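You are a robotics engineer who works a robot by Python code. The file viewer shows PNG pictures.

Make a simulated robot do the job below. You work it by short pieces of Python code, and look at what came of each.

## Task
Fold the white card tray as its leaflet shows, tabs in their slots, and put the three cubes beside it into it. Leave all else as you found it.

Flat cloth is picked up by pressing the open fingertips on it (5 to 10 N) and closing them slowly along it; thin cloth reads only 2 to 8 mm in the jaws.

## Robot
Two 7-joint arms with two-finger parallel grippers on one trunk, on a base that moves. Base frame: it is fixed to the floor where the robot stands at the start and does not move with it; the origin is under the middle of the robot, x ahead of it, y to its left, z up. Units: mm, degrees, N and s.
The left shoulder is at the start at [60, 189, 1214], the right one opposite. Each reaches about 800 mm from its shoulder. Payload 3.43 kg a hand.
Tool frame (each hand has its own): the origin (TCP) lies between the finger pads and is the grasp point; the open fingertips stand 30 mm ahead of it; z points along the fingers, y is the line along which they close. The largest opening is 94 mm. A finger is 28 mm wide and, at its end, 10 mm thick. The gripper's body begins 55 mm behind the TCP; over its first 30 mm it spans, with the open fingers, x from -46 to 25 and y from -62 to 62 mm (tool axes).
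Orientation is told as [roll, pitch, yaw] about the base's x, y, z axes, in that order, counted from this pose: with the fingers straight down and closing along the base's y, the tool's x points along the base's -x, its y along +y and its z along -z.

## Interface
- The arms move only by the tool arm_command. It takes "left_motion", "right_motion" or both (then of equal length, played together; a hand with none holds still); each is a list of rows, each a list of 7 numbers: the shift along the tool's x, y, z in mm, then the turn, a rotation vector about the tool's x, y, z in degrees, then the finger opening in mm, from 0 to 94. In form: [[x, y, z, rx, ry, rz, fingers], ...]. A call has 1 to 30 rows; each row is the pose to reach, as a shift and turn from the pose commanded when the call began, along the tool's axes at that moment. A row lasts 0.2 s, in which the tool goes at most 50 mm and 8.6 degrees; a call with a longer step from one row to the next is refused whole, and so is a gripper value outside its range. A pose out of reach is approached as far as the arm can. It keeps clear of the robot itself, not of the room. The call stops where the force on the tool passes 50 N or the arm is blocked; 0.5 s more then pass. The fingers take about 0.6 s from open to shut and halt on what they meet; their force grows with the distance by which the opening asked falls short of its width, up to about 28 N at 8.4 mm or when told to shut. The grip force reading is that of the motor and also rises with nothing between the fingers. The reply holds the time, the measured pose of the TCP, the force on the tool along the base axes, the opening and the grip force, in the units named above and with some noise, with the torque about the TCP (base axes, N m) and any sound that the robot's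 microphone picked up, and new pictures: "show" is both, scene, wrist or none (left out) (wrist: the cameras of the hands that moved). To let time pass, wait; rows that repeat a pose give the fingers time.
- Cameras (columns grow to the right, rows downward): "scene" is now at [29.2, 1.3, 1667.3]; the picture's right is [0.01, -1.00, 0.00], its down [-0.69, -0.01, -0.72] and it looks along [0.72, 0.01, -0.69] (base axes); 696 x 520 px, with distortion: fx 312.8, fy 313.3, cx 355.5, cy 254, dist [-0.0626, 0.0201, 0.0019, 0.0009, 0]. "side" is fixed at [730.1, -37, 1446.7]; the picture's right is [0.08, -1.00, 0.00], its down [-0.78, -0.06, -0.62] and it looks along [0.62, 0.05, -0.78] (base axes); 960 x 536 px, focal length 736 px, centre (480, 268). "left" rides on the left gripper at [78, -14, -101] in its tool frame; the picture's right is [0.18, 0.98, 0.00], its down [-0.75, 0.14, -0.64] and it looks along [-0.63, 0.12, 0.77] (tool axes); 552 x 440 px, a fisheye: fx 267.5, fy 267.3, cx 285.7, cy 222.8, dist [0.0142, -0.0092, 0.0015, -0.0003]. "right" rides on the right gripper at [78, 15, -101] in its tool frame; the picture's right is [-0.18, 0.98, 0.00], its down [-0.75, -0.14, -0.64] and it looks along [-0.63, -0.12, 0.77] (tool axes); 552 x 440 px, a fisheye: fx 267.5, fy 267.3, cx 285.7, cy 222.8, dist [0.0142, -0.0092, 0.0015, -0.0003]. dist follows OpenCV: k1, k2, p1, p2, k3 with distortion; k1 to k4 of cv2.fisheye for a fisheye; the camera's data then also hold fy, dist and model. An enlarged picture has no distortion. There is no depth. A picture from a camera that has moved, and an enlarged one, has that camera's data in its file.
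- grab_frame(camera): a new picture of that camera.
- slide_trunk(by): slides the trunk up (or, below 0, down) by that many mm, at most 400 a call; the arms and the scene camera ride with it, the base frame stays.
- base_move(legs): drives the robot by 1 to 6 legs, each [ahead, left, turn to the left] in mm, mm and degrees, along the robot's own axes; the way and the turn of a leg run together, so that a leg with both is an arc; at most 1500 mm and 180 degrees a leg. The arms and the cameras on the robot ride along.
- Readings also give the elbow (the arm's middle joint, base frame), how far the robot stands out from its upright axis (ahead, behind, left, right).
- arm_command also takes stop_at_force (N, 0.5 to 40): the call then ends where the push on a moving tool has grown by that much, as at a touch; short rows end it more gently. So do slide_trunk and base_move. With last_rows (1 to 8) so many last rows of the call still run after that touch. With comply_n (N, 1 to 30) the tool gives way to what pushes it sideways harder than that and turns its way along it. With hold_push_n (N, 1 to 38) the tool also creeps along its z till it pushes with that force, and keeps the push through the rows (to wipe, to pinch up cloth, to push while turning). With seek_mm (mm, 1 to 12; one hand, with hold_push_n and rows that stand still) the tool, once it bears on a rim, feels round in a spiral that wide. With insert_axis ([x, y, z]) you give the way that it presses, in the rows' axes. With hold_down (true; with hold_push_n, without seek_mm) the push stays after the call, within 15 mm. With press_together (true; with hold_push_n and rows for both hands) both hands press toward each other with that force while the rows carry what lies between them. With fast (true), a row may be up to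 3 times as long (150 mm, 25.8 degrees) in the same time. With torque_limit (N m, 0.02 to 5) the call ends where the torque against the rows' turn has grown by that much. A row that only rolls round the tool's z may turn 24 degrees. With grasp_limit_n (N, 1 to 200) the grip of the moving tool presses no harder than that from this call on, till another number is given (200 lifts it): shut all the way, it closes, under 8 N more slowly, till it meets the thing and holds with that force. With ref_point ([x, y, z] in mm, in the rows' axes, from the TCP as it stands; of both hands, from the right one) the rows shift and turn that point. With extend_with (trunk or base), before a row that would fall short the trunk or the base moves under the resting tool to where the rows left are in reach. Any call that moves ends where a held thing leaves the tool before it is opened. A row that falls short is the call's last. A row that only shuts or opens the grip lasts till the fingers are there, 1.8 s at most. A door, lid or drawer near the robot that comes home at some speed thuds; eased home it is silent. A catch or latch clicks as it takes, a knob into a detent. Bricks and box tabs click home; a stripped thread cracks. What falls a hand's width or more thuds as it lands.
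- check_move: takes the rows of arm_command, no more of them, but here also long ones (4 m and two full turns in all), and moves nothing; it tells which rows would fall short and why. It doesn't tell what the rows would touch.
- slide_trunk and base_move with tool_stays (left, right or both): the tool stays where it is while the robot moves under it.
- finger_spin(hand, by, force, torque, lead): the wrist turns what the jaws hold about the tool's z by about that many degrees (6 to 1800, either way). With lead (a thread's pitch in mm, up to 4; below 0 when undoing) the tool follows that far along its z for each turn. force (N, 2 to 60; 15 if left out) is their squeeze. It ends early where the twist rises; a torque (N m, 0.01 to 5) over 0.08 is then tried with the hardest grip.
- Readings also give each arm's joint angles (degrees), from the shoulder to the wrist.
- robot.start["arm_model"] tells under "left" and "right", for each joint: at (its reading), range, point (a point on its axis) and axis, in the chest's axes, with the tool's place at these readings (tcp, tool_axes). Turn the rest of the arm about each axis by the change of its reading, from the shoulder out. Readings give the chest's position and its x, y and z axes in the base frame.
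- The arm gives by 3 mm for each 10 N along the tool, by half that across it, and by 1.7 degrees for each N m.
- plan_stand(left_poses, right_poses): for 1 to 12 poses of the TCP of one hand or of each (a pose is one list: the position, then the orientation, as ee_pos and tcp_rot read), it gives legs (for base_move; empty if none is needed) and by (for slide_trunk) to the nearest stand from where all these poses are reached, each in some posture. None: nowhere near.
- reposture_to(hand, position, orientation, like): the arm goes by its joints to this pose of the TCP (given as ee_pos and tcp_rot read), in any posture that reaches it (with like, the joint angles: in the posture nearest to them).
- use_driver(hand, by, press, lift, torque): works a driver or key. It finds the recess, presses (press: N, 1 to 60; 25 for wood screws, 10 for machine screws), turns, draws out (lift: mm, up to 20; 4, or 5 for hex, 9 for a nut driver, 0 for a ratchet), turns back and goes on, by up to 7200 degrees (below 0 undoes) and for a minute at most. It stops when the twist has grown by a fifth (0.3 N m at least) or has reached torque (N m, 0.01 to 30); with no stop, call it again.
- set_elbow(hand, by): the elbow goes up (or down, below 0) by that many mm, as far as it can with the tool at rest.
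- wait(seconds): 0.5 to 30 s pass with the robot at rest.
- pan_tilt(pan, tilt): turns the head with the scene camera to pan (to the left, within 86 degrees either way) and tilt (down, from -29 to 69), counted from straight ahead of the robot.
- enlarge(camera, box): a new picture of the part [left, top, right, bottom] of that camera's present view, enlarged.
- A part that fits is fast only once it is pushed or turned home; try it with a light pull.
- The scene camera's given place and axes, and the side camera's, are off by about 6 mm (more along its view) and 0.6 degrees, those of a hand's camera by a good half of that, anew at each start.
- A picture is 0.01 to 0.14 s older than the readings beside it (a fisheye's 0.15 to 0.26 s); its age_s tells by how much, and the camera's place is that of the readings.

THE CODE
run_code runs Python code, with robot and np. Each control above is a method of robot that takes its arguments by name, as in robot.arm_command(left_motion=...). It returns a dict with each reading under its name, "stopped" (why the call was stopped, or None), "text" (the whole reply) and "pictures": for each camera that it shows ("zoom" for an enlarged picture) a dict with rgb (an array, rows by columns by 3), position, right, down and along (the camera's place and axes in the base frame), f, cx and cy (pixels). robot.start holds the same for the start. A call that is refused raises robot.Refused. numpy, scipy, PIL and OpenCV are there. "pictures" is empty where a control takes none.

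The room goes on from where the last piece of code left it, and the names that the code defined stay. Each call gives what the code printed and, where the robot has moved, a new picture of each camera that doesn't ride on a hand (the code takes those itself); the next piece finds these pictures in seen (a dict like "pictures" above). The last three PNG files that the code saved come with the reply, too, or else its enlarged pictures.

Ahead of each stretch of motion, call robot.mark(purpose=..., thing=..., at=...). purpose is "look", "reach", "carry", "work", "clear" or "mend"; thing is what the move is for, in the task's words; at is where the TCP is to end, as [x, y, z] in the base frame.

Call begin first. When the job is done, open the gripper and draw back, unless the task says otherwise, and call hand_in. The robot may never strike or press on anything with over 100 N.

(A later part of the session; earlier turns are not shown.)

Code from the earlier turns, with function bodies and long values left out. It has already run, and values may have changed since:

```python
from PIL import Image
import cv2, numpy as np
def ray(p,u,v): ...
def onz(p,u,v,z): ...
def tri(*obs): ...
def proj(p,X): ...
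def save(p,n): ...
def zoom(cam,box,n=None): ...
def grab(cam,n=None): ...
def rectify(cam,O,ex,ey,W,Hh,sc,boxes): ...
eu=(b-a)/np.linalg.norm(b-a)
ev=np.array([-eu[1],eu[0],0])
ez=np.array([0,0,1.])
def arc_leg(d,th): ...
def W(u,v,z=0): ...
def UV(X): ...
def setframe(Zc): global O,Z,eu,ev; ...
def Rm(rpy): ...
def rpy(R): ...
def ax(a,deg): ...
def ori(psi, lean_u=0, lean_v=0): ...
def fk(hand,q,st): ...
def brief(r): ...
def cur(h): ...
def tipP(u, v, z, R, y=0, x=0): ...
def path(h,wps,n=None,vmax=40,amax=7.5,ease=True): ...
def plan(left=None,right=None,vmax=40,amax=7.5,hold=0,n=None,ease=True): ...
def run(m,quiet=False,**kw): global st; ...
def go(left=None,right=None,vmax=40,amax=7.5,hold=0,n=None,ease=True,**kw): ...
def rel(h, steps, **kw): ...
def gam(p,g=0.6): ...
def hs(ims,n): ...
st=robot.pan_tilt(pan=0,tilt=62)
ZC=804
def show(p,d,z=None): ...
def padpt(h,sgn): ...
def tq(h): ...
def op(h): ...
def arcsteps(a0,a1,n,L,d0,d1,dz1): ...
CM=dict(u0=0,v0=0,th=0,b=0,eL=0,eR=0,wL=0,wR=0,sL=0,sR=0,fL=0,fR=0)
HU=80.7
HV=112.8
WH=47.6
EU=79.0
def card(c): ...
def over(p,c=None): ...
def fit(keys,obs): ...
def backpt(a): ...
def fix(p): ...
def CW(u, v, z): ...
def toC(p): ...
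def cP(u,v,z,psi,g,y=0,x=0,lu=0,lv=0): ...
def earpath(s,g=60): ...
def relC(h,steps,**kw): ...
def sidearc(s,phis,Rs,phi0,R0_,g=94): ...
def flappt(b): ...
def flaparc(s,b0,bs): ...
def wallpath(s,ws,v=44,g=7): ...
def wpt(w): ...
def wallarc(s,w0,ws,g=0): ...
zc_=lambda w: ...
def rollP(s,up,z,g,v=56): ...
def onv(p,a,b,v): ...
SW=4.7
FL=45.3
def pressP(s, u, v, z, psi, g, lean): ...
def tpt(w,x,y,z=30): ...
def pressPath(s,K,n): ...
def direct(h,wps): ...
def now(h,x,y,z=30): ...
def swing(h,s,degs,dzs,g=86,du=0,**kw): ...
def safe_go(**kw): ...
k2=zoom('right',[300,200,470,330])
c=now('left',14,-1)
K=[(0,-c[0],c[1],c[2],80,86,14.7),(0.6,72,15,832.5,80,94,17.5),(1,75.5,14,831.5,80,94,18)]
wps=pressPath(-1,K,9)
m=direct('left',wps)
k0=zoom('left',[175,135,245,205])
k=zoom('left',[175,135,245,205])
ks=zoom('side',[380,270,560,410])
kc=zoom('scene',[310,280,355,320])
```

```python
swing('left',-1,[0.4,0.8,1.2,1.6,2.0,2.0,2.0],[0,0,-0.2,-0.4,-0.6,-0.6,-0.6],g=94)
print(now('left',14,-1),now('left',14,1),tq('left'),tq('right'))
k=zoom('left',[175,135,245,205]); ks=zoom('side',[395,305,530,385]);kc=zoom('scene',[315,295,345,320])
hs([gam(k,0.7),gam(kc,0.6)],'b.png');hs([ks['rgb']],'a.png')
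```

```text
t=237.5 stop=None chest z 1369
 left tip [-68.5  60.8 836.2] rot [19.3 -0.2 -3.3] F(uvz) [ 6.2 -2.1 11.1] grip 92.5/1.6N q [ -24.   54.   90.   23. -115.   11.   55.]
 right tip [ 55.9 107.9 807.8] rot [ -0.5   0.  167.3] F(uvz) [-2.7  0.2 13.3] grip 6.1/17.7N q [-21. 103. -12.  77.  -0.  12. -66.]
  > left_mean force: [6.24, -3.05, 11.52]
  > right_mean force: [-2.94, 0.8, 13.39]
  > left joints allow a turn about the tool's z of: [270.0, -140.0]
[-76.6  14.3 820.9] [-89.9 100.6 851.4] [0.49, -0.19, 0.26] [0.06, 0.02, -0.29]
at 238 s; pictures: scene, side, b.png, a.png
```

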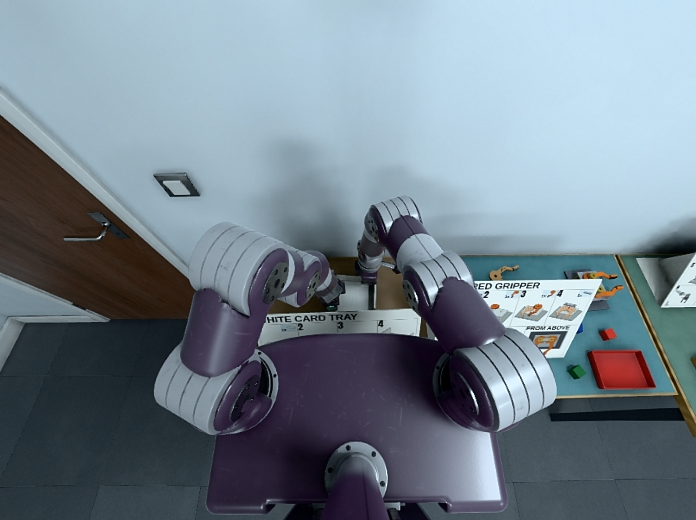

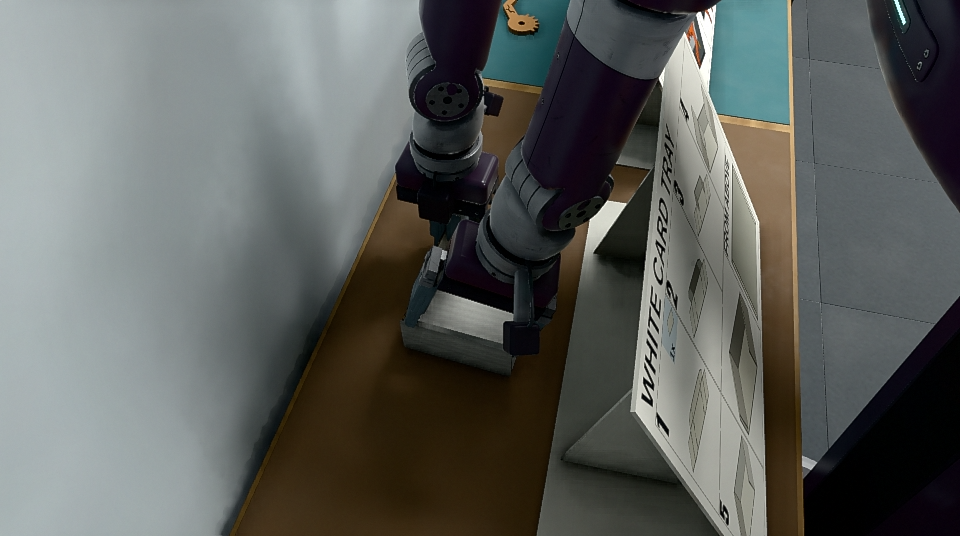

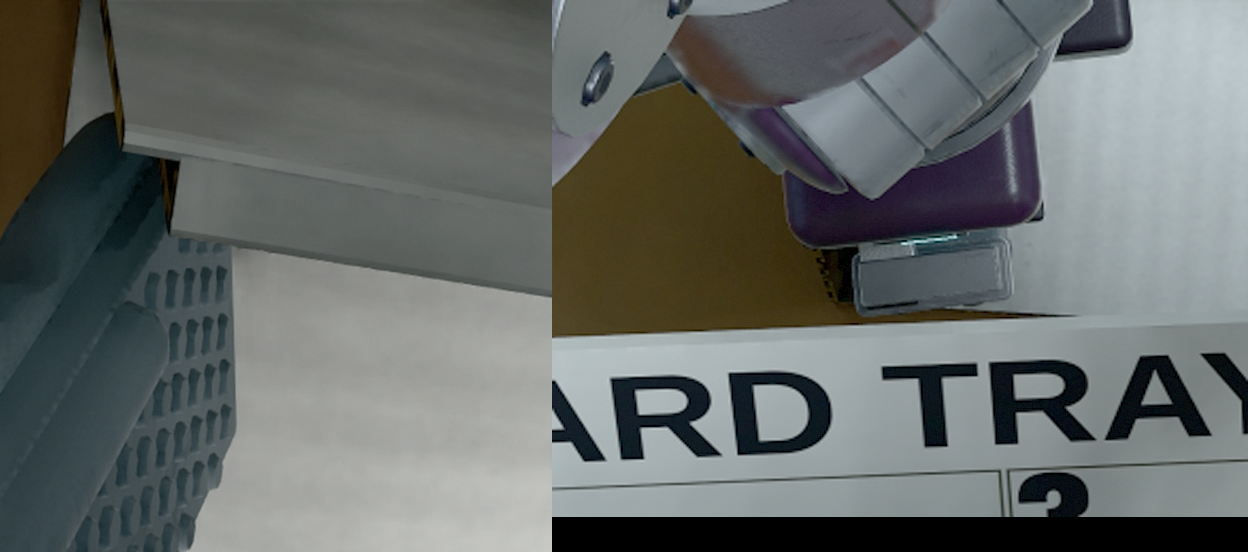

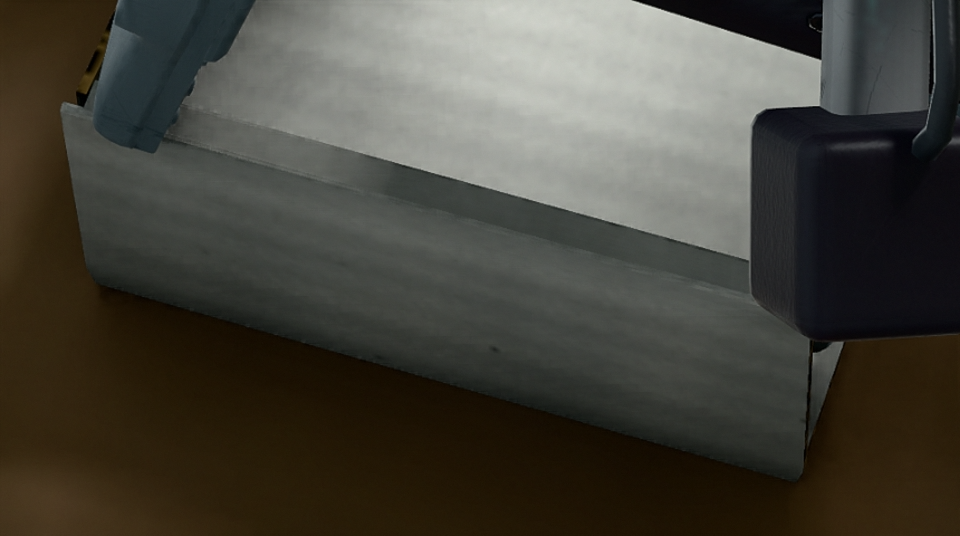

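```python
swing('left',-1,[-0.1,-0.25,-0.5,-0.8,-1.0,-1.0,-1.0],[-1.2,-2.4,-3.4,-4.2,-4.6,-4.6,-4.6],g=94)
print(now('left',14,-1),now('left',14,1),tq('left'),tq('right'))
k=zoom('left',[175,135,245,205]); ks=zoom('side',[395,305,530,385])
hs([gam(k,0.7),ks['rgb']],'b.png')
```

```text
t=239.1 stop=None chest z 1369
 left tip [-67.4  61.5 834.4] rot [20.  0. -3.] F(uvz) [ 6.  -5.7 22.3] grip 92.6/1.2N q [ -25.   54.   91.   22. -115.   11.   55.]
 right tip [ 55.9 108.  807.7] rot [ -0.6  -0.1 167.3] F(uvz) [-2.6  0.8 11. ] grip 6.1/17.7N q [-21. 103. -12.  76.  -0.  12. -66.]
  > left_mean force: [4.54, -5.19, 20.07]
  > right_mean force: [-1.75, 0.96, 14.9]
  > left joints allow a turn about the tool's z of: [270.0, -150.0]
[-75.4  15.2 818.6] [-88.9 101.2 850.2] [0.97, 0.01, 0.1] [0.04, 0.06, -0.22]
at 239 s; pictures: scene, side, b.png
```

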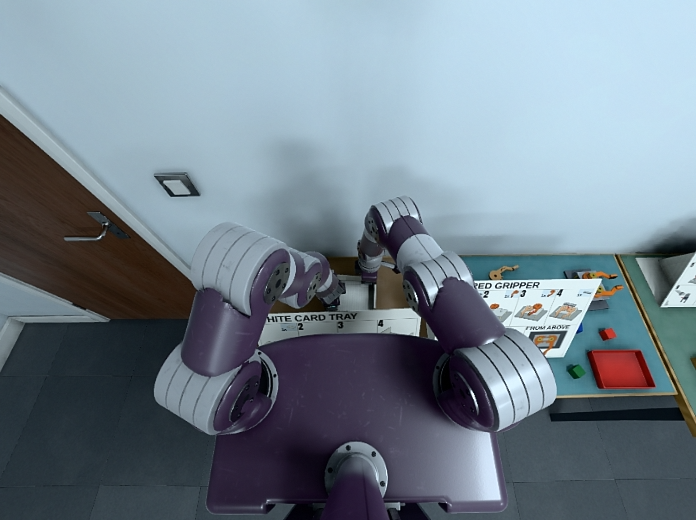

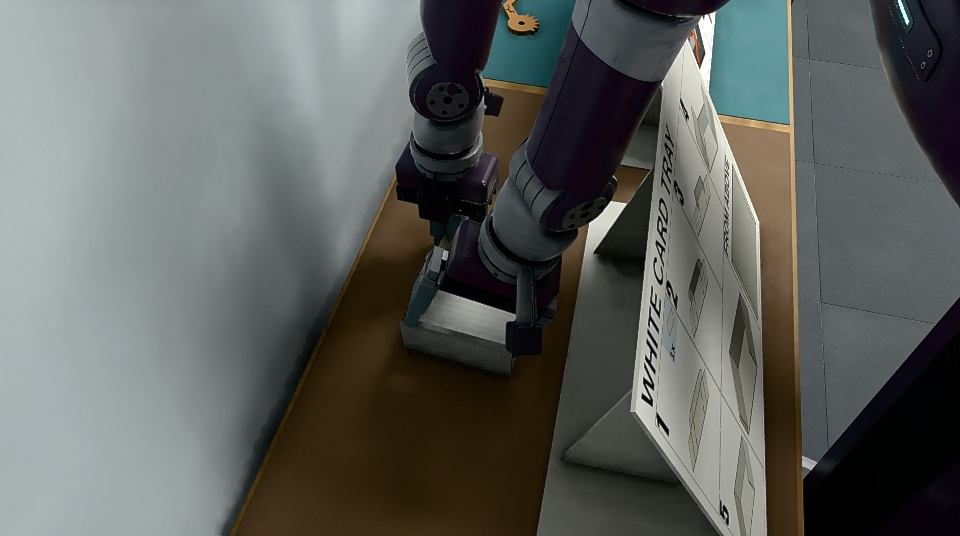

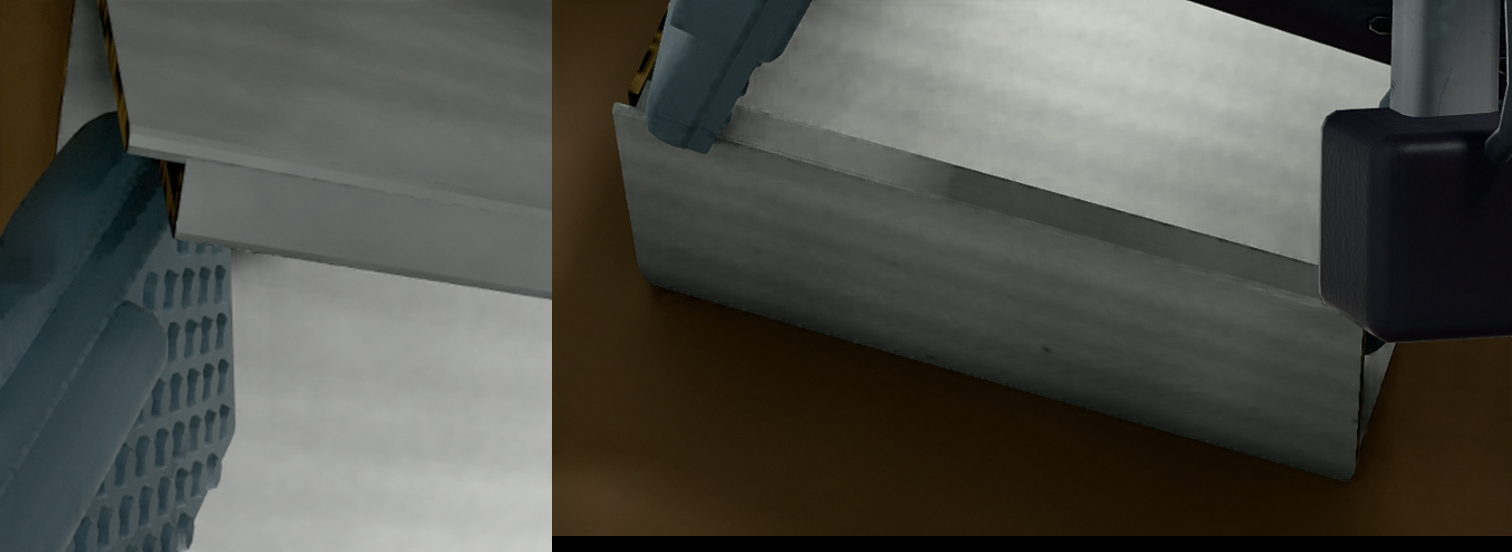

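```python
relC('left',[(0.5,-0.2,-0.4,94),(1.0,-0.4,-0.8,94),(1.5,-0.6,-1.2,94),(2.0,-0.8,-1.6,94),(2.0,-0.8,-1.6,94),(2.0,-0.8,-1.6,94)])
print(now('left',14,-1),now('left',14,1),tq('left'),tq('right'))
k=zoom('left',[175,135,245,205]); ks=zoom('side',[395,305,530,385])
hs([gam(k,0.7),ks['rgb']],'b.png')
```

```text
t=240.4 stop=None chest z 1370
 left tip [-68.5  61.  834. ] rot [20.7  0.3 -2.5] F(uvz) [-1.3 -2.9 24.2] grip 93.1/2.8N q [ -26.   55.   90.   22. -114.   12.   56.]
 right tip [ 56.  108.  807.6] rot [ -0.6   0.  167.3] F(uvz) [ 0.   0.5 14.2] grip 6.1/17.4N q [-20. 103. -12.  76.  -0.  12. -66.]
  > left_mean force: [-2.11, -3.32, 23.1]
  > right_mean force: [0.79, 0.4, 14.68]
  > left joints allow a turn about the tool's z of: [270.0, -150.0]
[-76.2  14.5 817.7] [-90.3 100.5 850.6] [1.21, 0.26, 0.22] [-0.01, -0.05, -0.29]
at 240 s; pictures: scene, side, b.png
```

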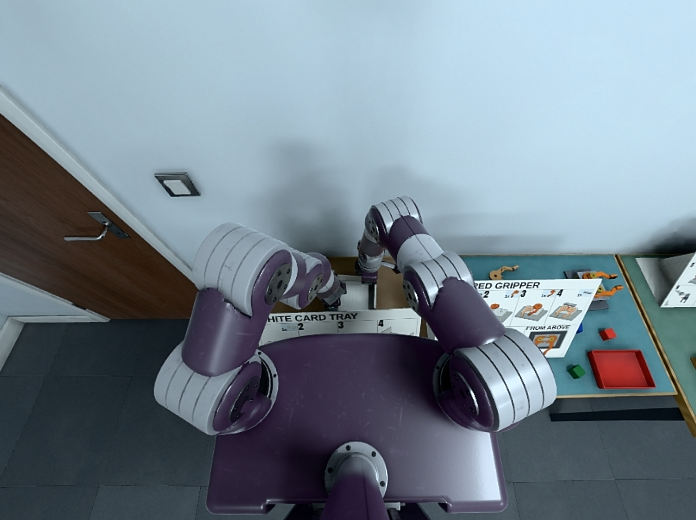

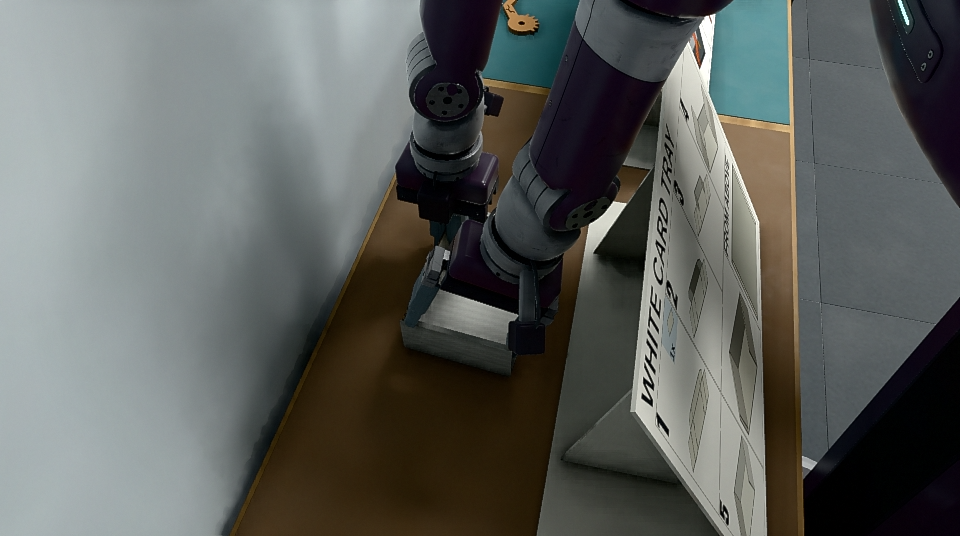

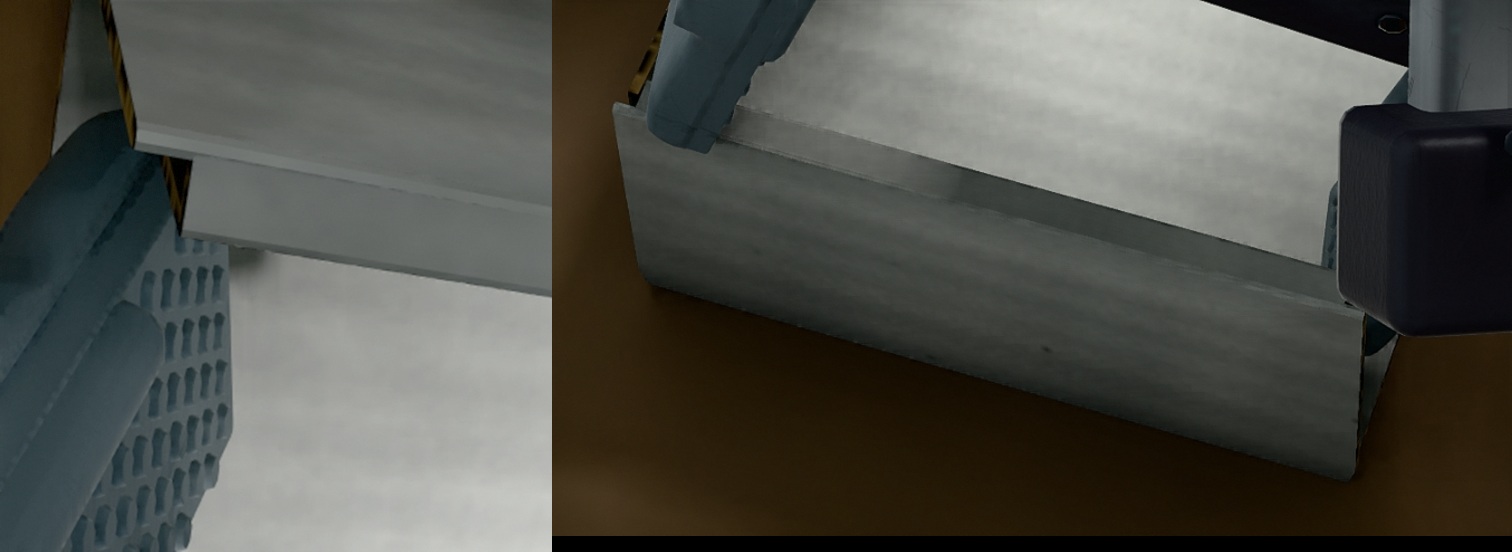

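```python
swing('left',-1,[-0.3,-0.6,-0.9,-1.2,-1.4,-1.5,-1.5,-1.5],[0.5,1.5,2.5,3.5,4.5,5,5,5],g=94,du=0.7)
print(now('left',14,-1),now('left',14,1),tq('left'),tq('right'))
k=zoom('left',[175,135,245,205]); ks=zoom('side',[395,305,530,385]);kc=zoom('scene',[315,295,345,320])
hs([gam(k,0.7),ks['rgb']],'b.png');hs([gam(kc,0.55)],'a.png')
```

```text
t=242.1 stop=None chest z 1370
 left tip [-68.1  61.3 834.7] rot [19.9  0.7 -1.4] F(uvz) [-1.5  0.  16.1] grip 92.8/2.4N q [ -26.   55.   88.   26. -112.   12.   55.]
 right tip [ 56.1 108.1 807.6] rot [ -0.5   0.  167.3] F(uvz) [ 0.5 -0.2 13.7] grip 5.9/17.6N q [-20. 103. -12.  76.  -0.  12. -66.]
  > left_mean force: [-1.99, -0.55, 14.48]
  > right_mean force: [0.11, 0.04, 13.46]
  > left joints allow a turn about the tool's z of: [270.0, -150.0]
[-75.   14.6 819.1] [-90.6 100.5 850.7] [0.79, 0.2, 0.11] [-0.02, -0.08, -0.27]
at 242 s; pictures: scene, side, b.png, a.png
```

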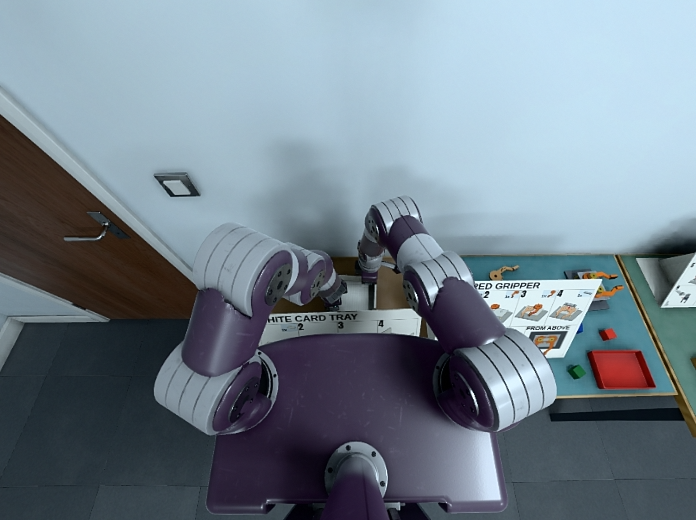

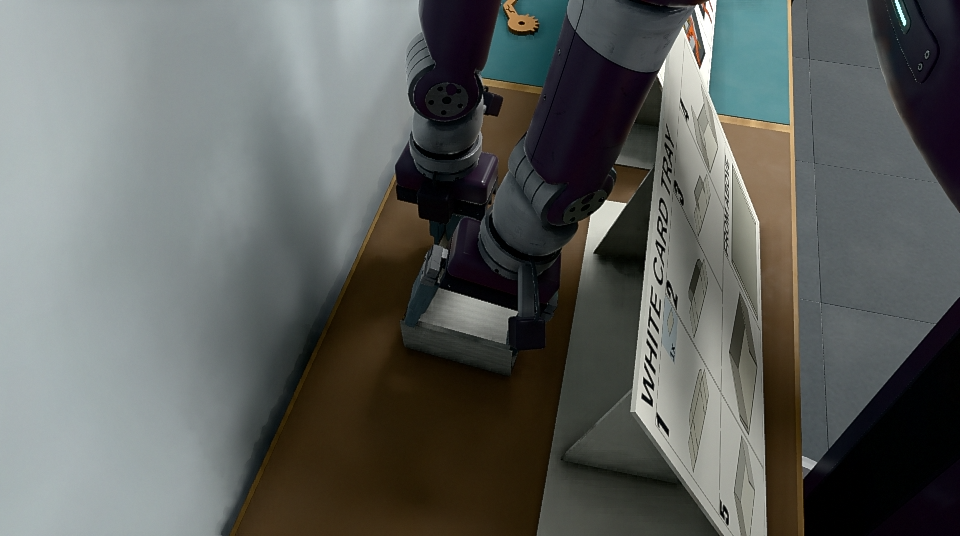

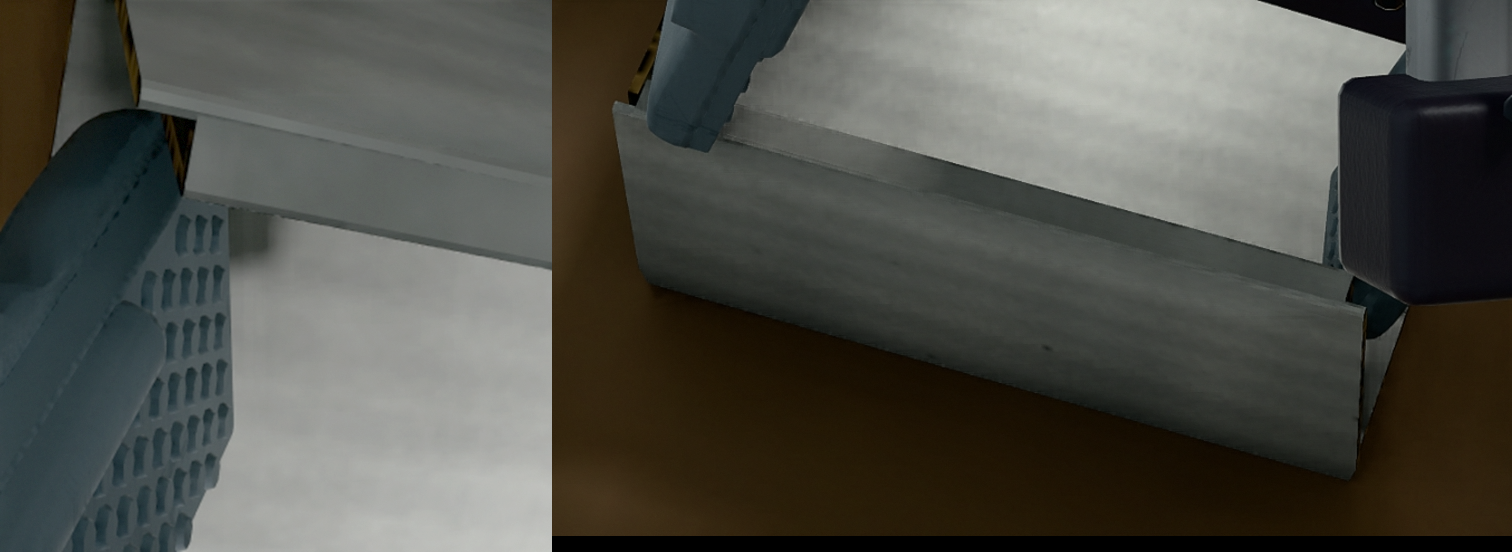

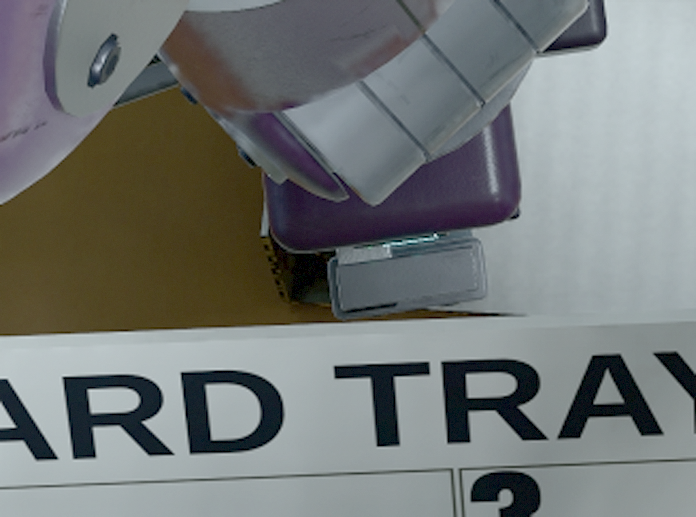

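```python
relC('left',[(0,0,2,94),(0,0,4,94),(0,0,6,94),(0,0,8,94),(0,0,10,94),(0,0,11,94),(0,0,11,94),(0,0,11,94)])
print(now('left',14,-1),now('left',14,1),tq('left'),tq('right'))
k=zoom('left',[175,135,245,205]); ks=zoom('side',[395,305,530,385]);kc=zoom('scene',[315,295,345,320])
hs([gam(k,0.7),ks['rgb']],'b.png');hs([gam(kc,0.55)],'a.png')
```

```text
t=244.0 stop=None chest z 1369
 left tip [-68.   59.7 841. ] rot [18.2  0.4 -1.5] F(uvz) [0.6 0.2 0.9] grip 92.4/0.1N q [ -25.   52.   87.   29. -111.   11.   53.]
 right tip [ 56.  108.5 807.6] rot [ -0.3  -0.2 167.5] F(uvz) [-0.1 -1.2 14.5] grip 5.9/17.7N q [-20. 103. -12.  76.   0.  13. -67.]
  > left_mean force: [0.9, -0.15, 0.17]
  > right_mean force: [-0.85, -0.95, 14.69]
  > left joints allow a turn about the tool's z of: [270.0, -140.0]
[-74.7  12.9 826.7] [-90.5  99.2 855.5] [-0.02, -0.03, 0.0] [-0.03, 0.04, -0.23]
at 244 s; pictures: scene, side, b.png, a.png
```

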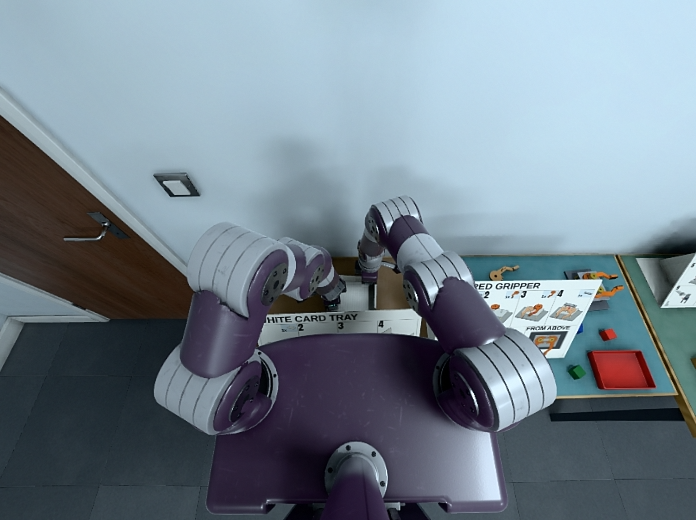

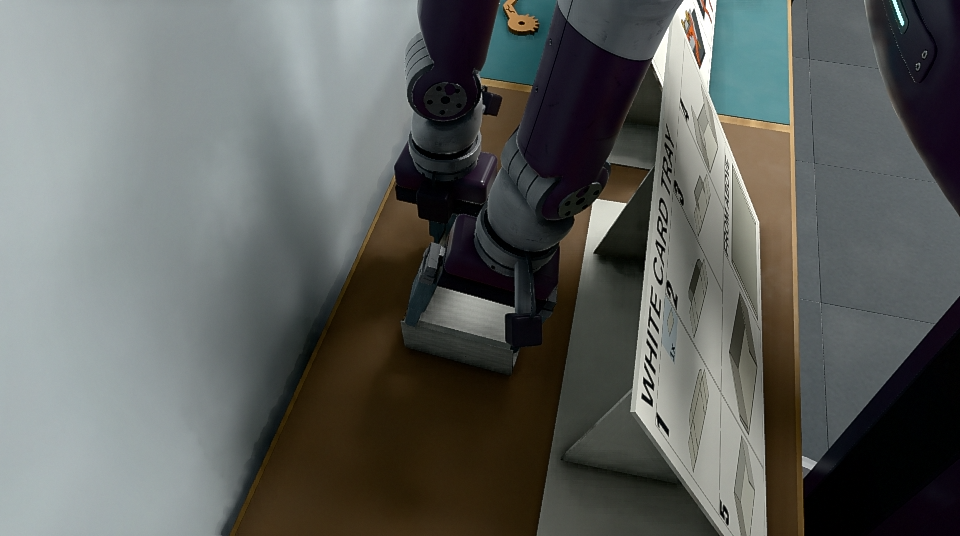

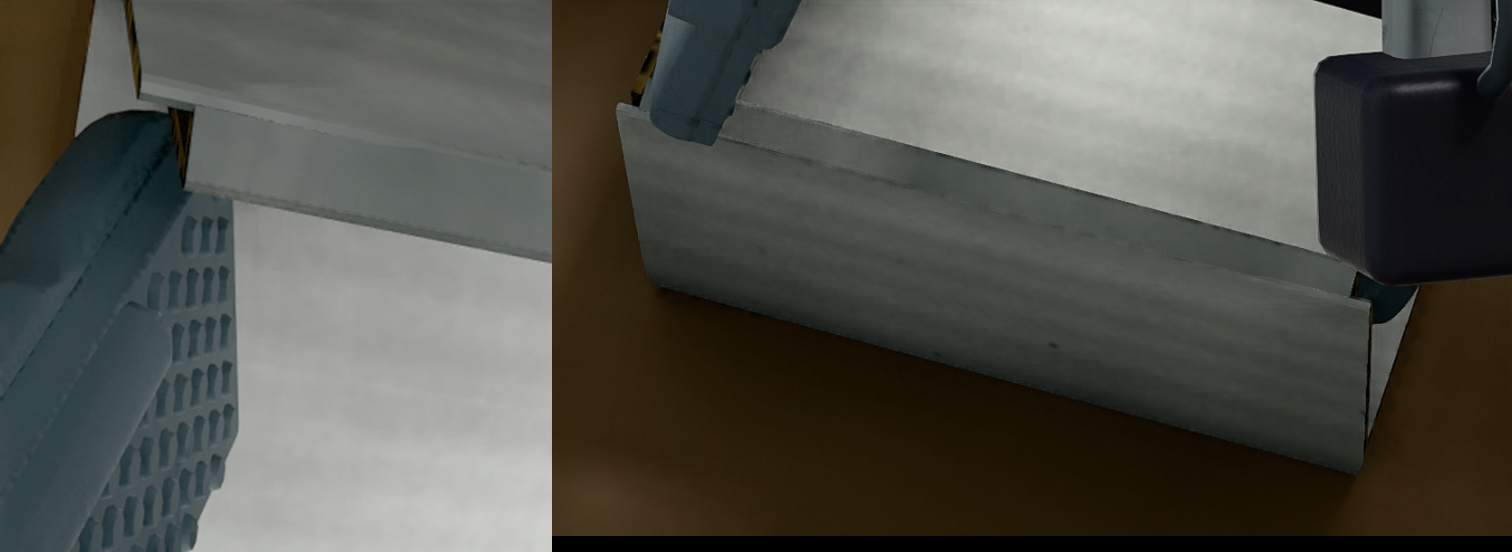

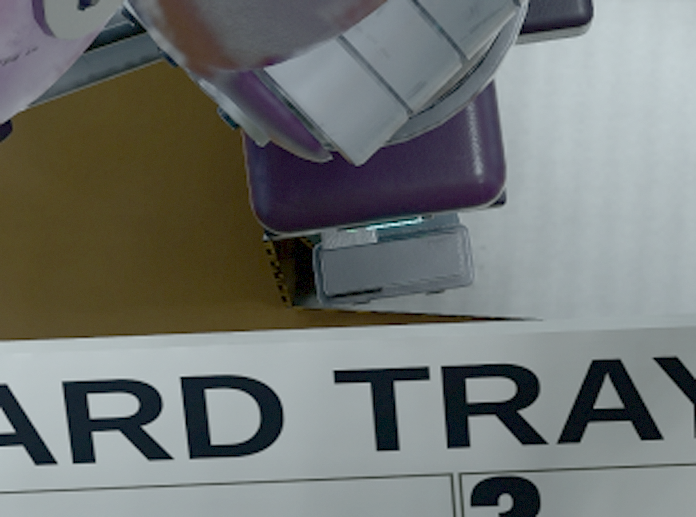

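```python
brief(st)
print(CM)
print(now('left',14,-1),now('left',-14,-1),now('left',14,1),now('left',-14,1))
a=zoom('scene',[290,245,415,325],'a.png')
b=zoom('side',[370,180,590,440],'b.png')
c=grab('left','c.png')
```

```text
t=244.0 stop=None chest z 1369
 left tip [-68.   59.7 841. ] rot [18.2  0.4 -1.5] F(uvz) [0.6 0.2 0.9] grip 92.4/0.1N q [ -25.   52.   87.   29. -111.   11.   53.]
 right tip [ 56.  108.5 807.6] rot [ -0.3  -0.2 167.5] F(uvz) [-0.1 -1.2 14.5] grip 5.9/17.7N q [-20. 103. -12.  76.   0.  13. -67.]
  > left_mean force: [0.9, -0.15, 0.17]
  > right_mean force: [-0.85, -0.95, 14.69]
  > left joints allow a turn about the tool's z of: [270.0, -140.0]
{'u0': -1.6554936599185184, 'v0': -1.685885542854947, 'th': -2.4, 'b': 90, 'eL': 89, 'eR': 90, 'wL': 89, 'wR': 90, 'sL': 45, 'sR': 90, 'fL': 112, 'fR': 90}
[-74.7  12.9 826.7] [-47.2  18.  826.5] [-90.5  99.2 855.5] [-63.  104.3 855.3]
at 244 s; pictures: a.png, b.png, c.png
```

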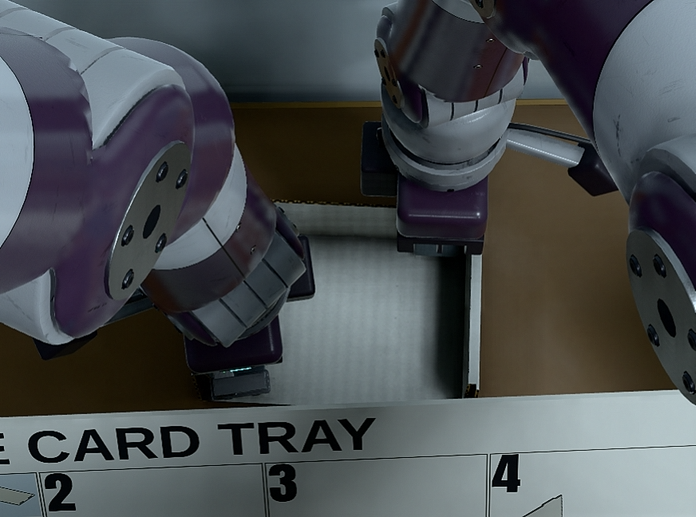

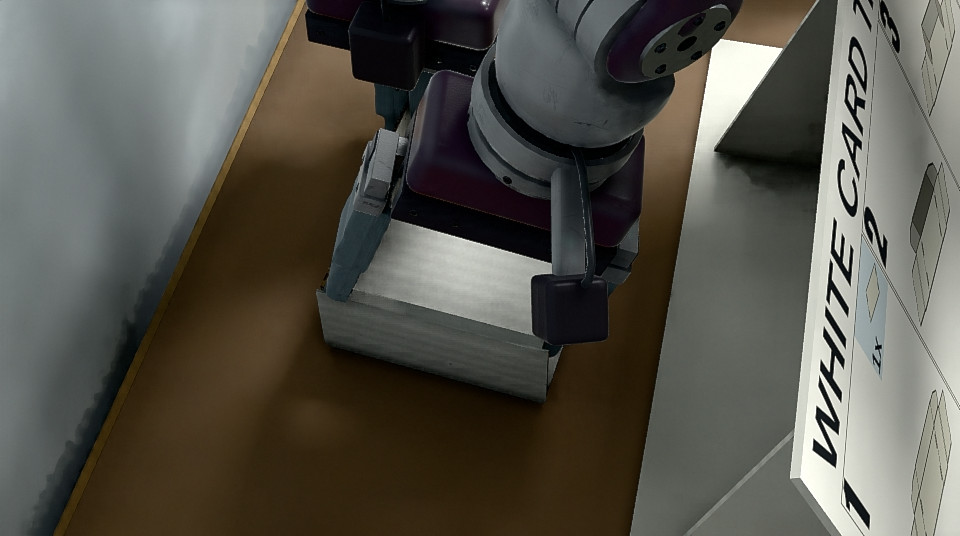

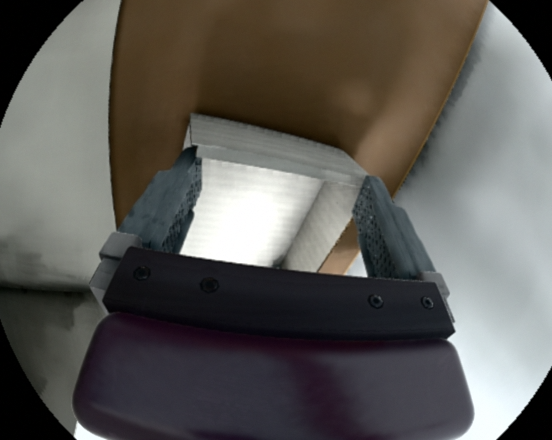

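```python
a=zoom('side',[470,350,530,400],'a.png')
b=zoom('left',[160,100,260,200],'b.png')
c=grab('right','c.png')
```

```text
at 244 s; pictures: a.png, b.png, c.png
```

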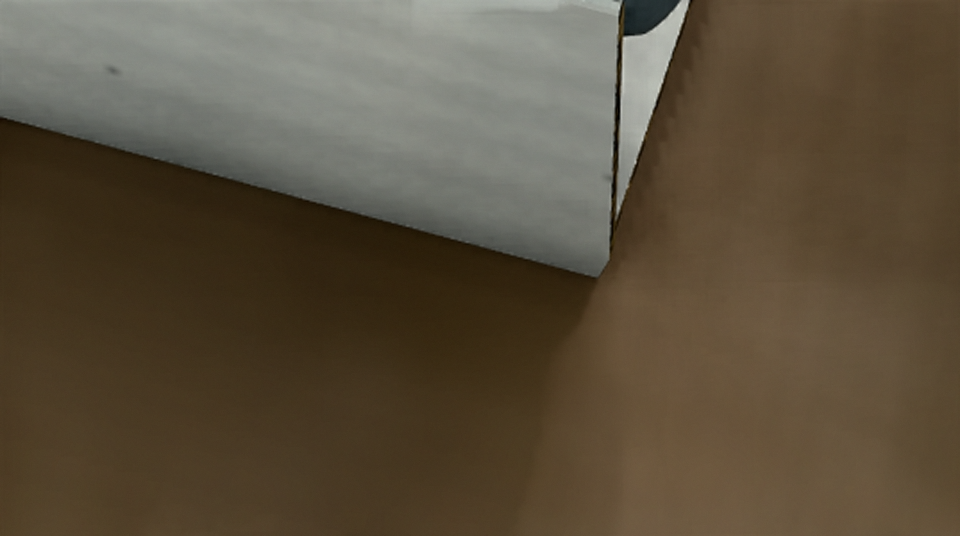

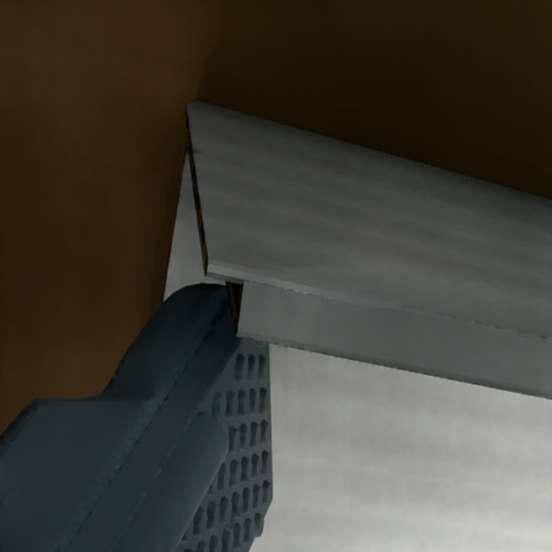

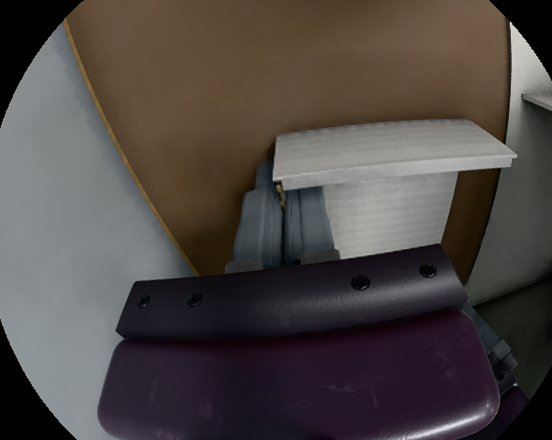

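```python
print(HU,HV,EU,WH,SW,FL,ZC)
a=zoom('side',[395,305,530,385],'a.png')
b=zoom('left',[170,100,390,220],'b.png')
Image.fromarray(over(a)).save('c.png')
print(a['rgb'].shape,b['rgb'].shape)
```

```text
80.7 112.8 79.0 47.6 4.7 45.3 804
(536, 960, 3) (552, 552, 3)
at 244 s; pictures: a.png, b.png, c.png
```

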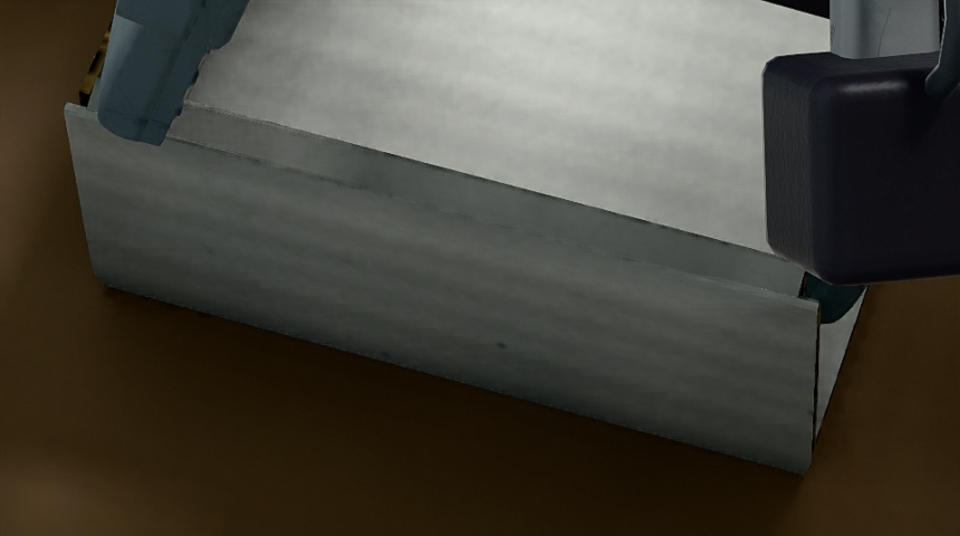

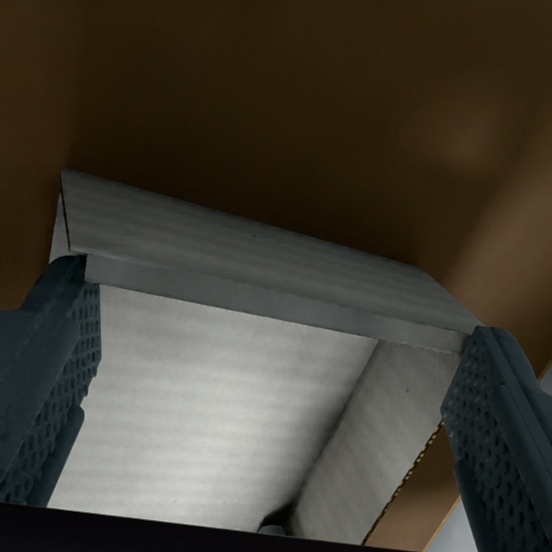

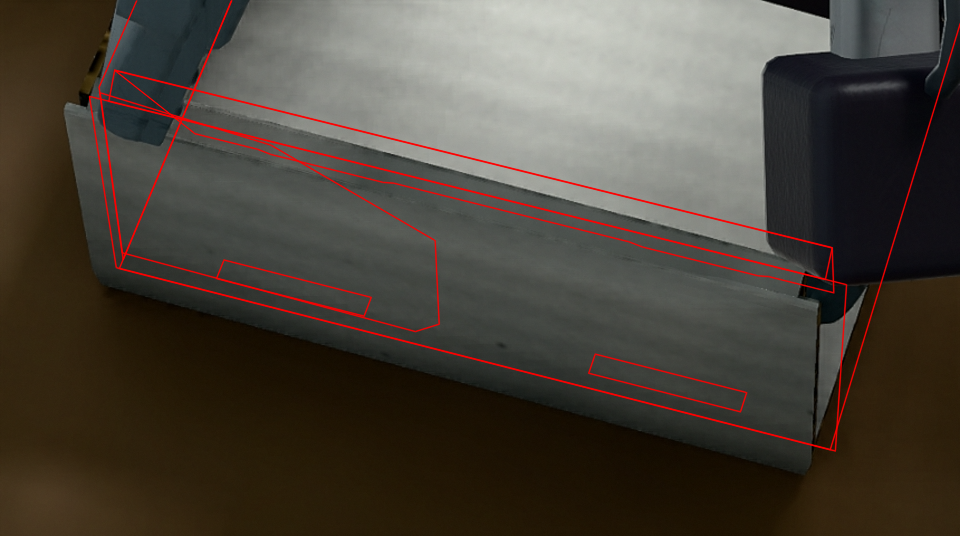

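```python
CM0=dict(CM)
fit(['u0','v0','th','wL'],[(a,'wallL',0,(808,466)),(a,'wallL',1,(818,304)),(a,'wallL',2,(66,105)),(a,'wallL',3,(99,280))])
fit(['sL'],[(a,'stripL',1,(806,260))])
Image.fromarray(over(a)).save('a.png')
print(UV(card(CM)['wallL'][0]),UV(card(CM)['wallL'][1]),UV(card(CM)['wallL'][2]),UV(card(CM)['wallL'][3]))
print('fingers',now('left',14,-1),now('left',14,1),now('left',-14,1))
p,R=cur('left')
for x,y in((14,1),(14,-1)):
    print(proj(fix(a),p+R@np.array([x,y*46.2,30])),proj(b,p+R@np.array([x,y*46.2,30])))
CM.update(CM0)
fit(['u0','v0','th','wL','sL'],[(b,'wallL',0,(62,172)),(b,'wallL',1,(71,251)),(b,'wallL',3,(422,269)),(b,'stripL',1,(86,280))])
print('fingers',now('left',14,-1),now('left',14,1),now('left',-14,1))
Image.fromarray(over(b)).save('b.png')
CM.update(CM0)
print(UV(np.array(b['position'])),UV(np.array(a['position'])))
```

```text
{'u0': -5.5, 'v0': 0.1, 'th': -3.1, 'wL': 88.8} res mm [ 0.5  0.4  0.4 -0.1 -0.1  0.2 -0.8 -0.5]
{'sL': 55.5} res mm [0.2 0.8]
[-86.2   3.7 804. ] [-87.1   3.7 851.6] [-80.9 117.7 851.6] [-80.  117.6 804. ]
fingers [-70.9  10.4 826.7] [-87.8  96.5 855.5] [-60.3 101.9 855.3]
[[157.5 152.8]] [[482.7 327.8]]
[[761.1 315. ]] [[110.8 264.3]]
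{'u0': -6.4, 'v0': -0.5, 'th': -3.1, 'wL': 88.3, 'sL': 50.4} res mm [-0.5 -0.1 -0.2  0.   1.2  0.6 -0.1 -0.1]
fingers [-70.1  11.1 826.7] [-86.8  97.2 855.5] [-59.4 102.6 855.3]
[-137.3   -5.9  961.5] [-458.5  -57.1 1446.7]
at 244 s; pictures: a.png, b.png
```

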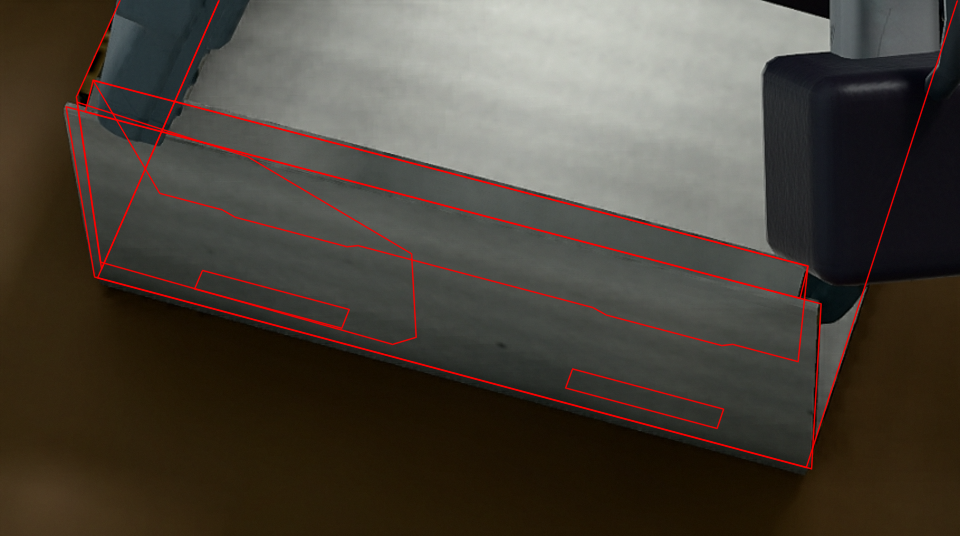

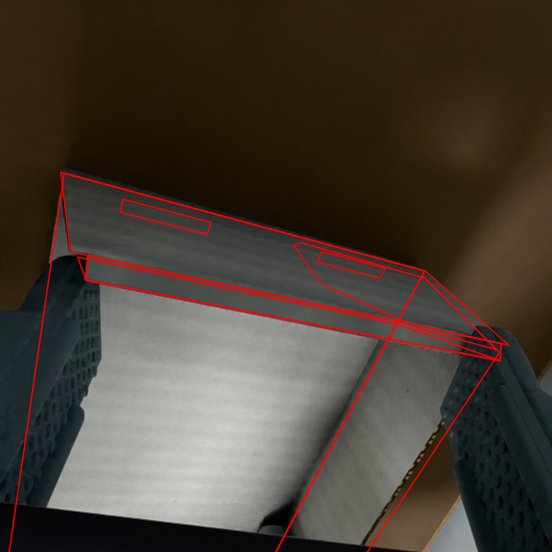

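```python
CM.update(u0=-4.7,v0=0.0,th=-3.1,wL=88.8,sL=55)
def nudge(h,s,seq,g,c=None,check=False,**kw):
    # seq of (tilt inward, swing toward wall, du inward, dz) about the contact on the strip
    p0,Ra=cur(h); 
    if c is None: c=p0+Ra@np.array([3,-s*g/2,30])
    Rc=ax(ez,CM['th']);cu=Rc@eu;cv=Rc@ev;wps=[]
    for t,d,du,dz in seq:
        Rz=ax(ez,s*d)@ax(cv,-s*t); wps.append((c+Rz@(p0-c)+ez*dz-s*cu*du,Rz@Ra,g))
    m=direct(h,wps)
    if check:
        p,R,_=wps[-1]
        print(robot.check_move(**m)['text'],[toC(UV(p+R@np.array([x,y*46.2,30]))) for x,y in((14,-1),(14,1),(-14,1))]);return
    return run(m,**kw)
seq=[(1,0.1,0,0),(2.2,0.2,0,-0.3),(3.5,0.3,0.2,-0.8),(4.8,0.5,0.4,-1.6),(5.6,0.7,0.7,-2.8),(6,0.9,1.0,-4.2),(6,1.0,1.2,-5.6),(6,1.0,1.2,-6.5)]
nudge('left',-1,seq,94,check=True)
robot.mark(purpose='work',thing='left inner flap of the white card tray, tabs into their slots',at=[float(x) for x in cur('left')[0]+[0,0,-6]])
nudge('left',-1,seq,94)
print(now('left',14,-1),now('left',3,1),tq('left'))
a=zoom('side',[395,305,530,385],'a.png')
b=zoom('left',[160,100,260,200],'b.png')
```

```text
every row is in reach [array([-75.2,  10.4, 819.7]), array([-87.4,  96.8, 850.1]), array([-60. , 101.7, 847.1])]
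t=246.0 stop=None chest z 1370
 left tip [-70.2  59.9 835.6] rot [19.9  6.2 -2.3] F(uvz) [-0.7 -2.   7.5] grip 92.2/0.6N q [ -29.   58.   78.   36. -105.   17.   49.]
 right tip [ 56.  108.4 807.5] rot [ -0.5  -0.1 167.6] F(uvz) [-1.1  1.  14.7] grip 5.9/17.8N q [-20. 103. -12.  76.  -0.  12. -66.]
  > left joints allow a turn about the tool's z of: [140.0, -160.0]
[-76.2  10.8 821.5] [-77.7  98.7 851.5] [0.34, 0.09, 0.07]
at 246 s; pictures: scene, side, a.png, b.png
```

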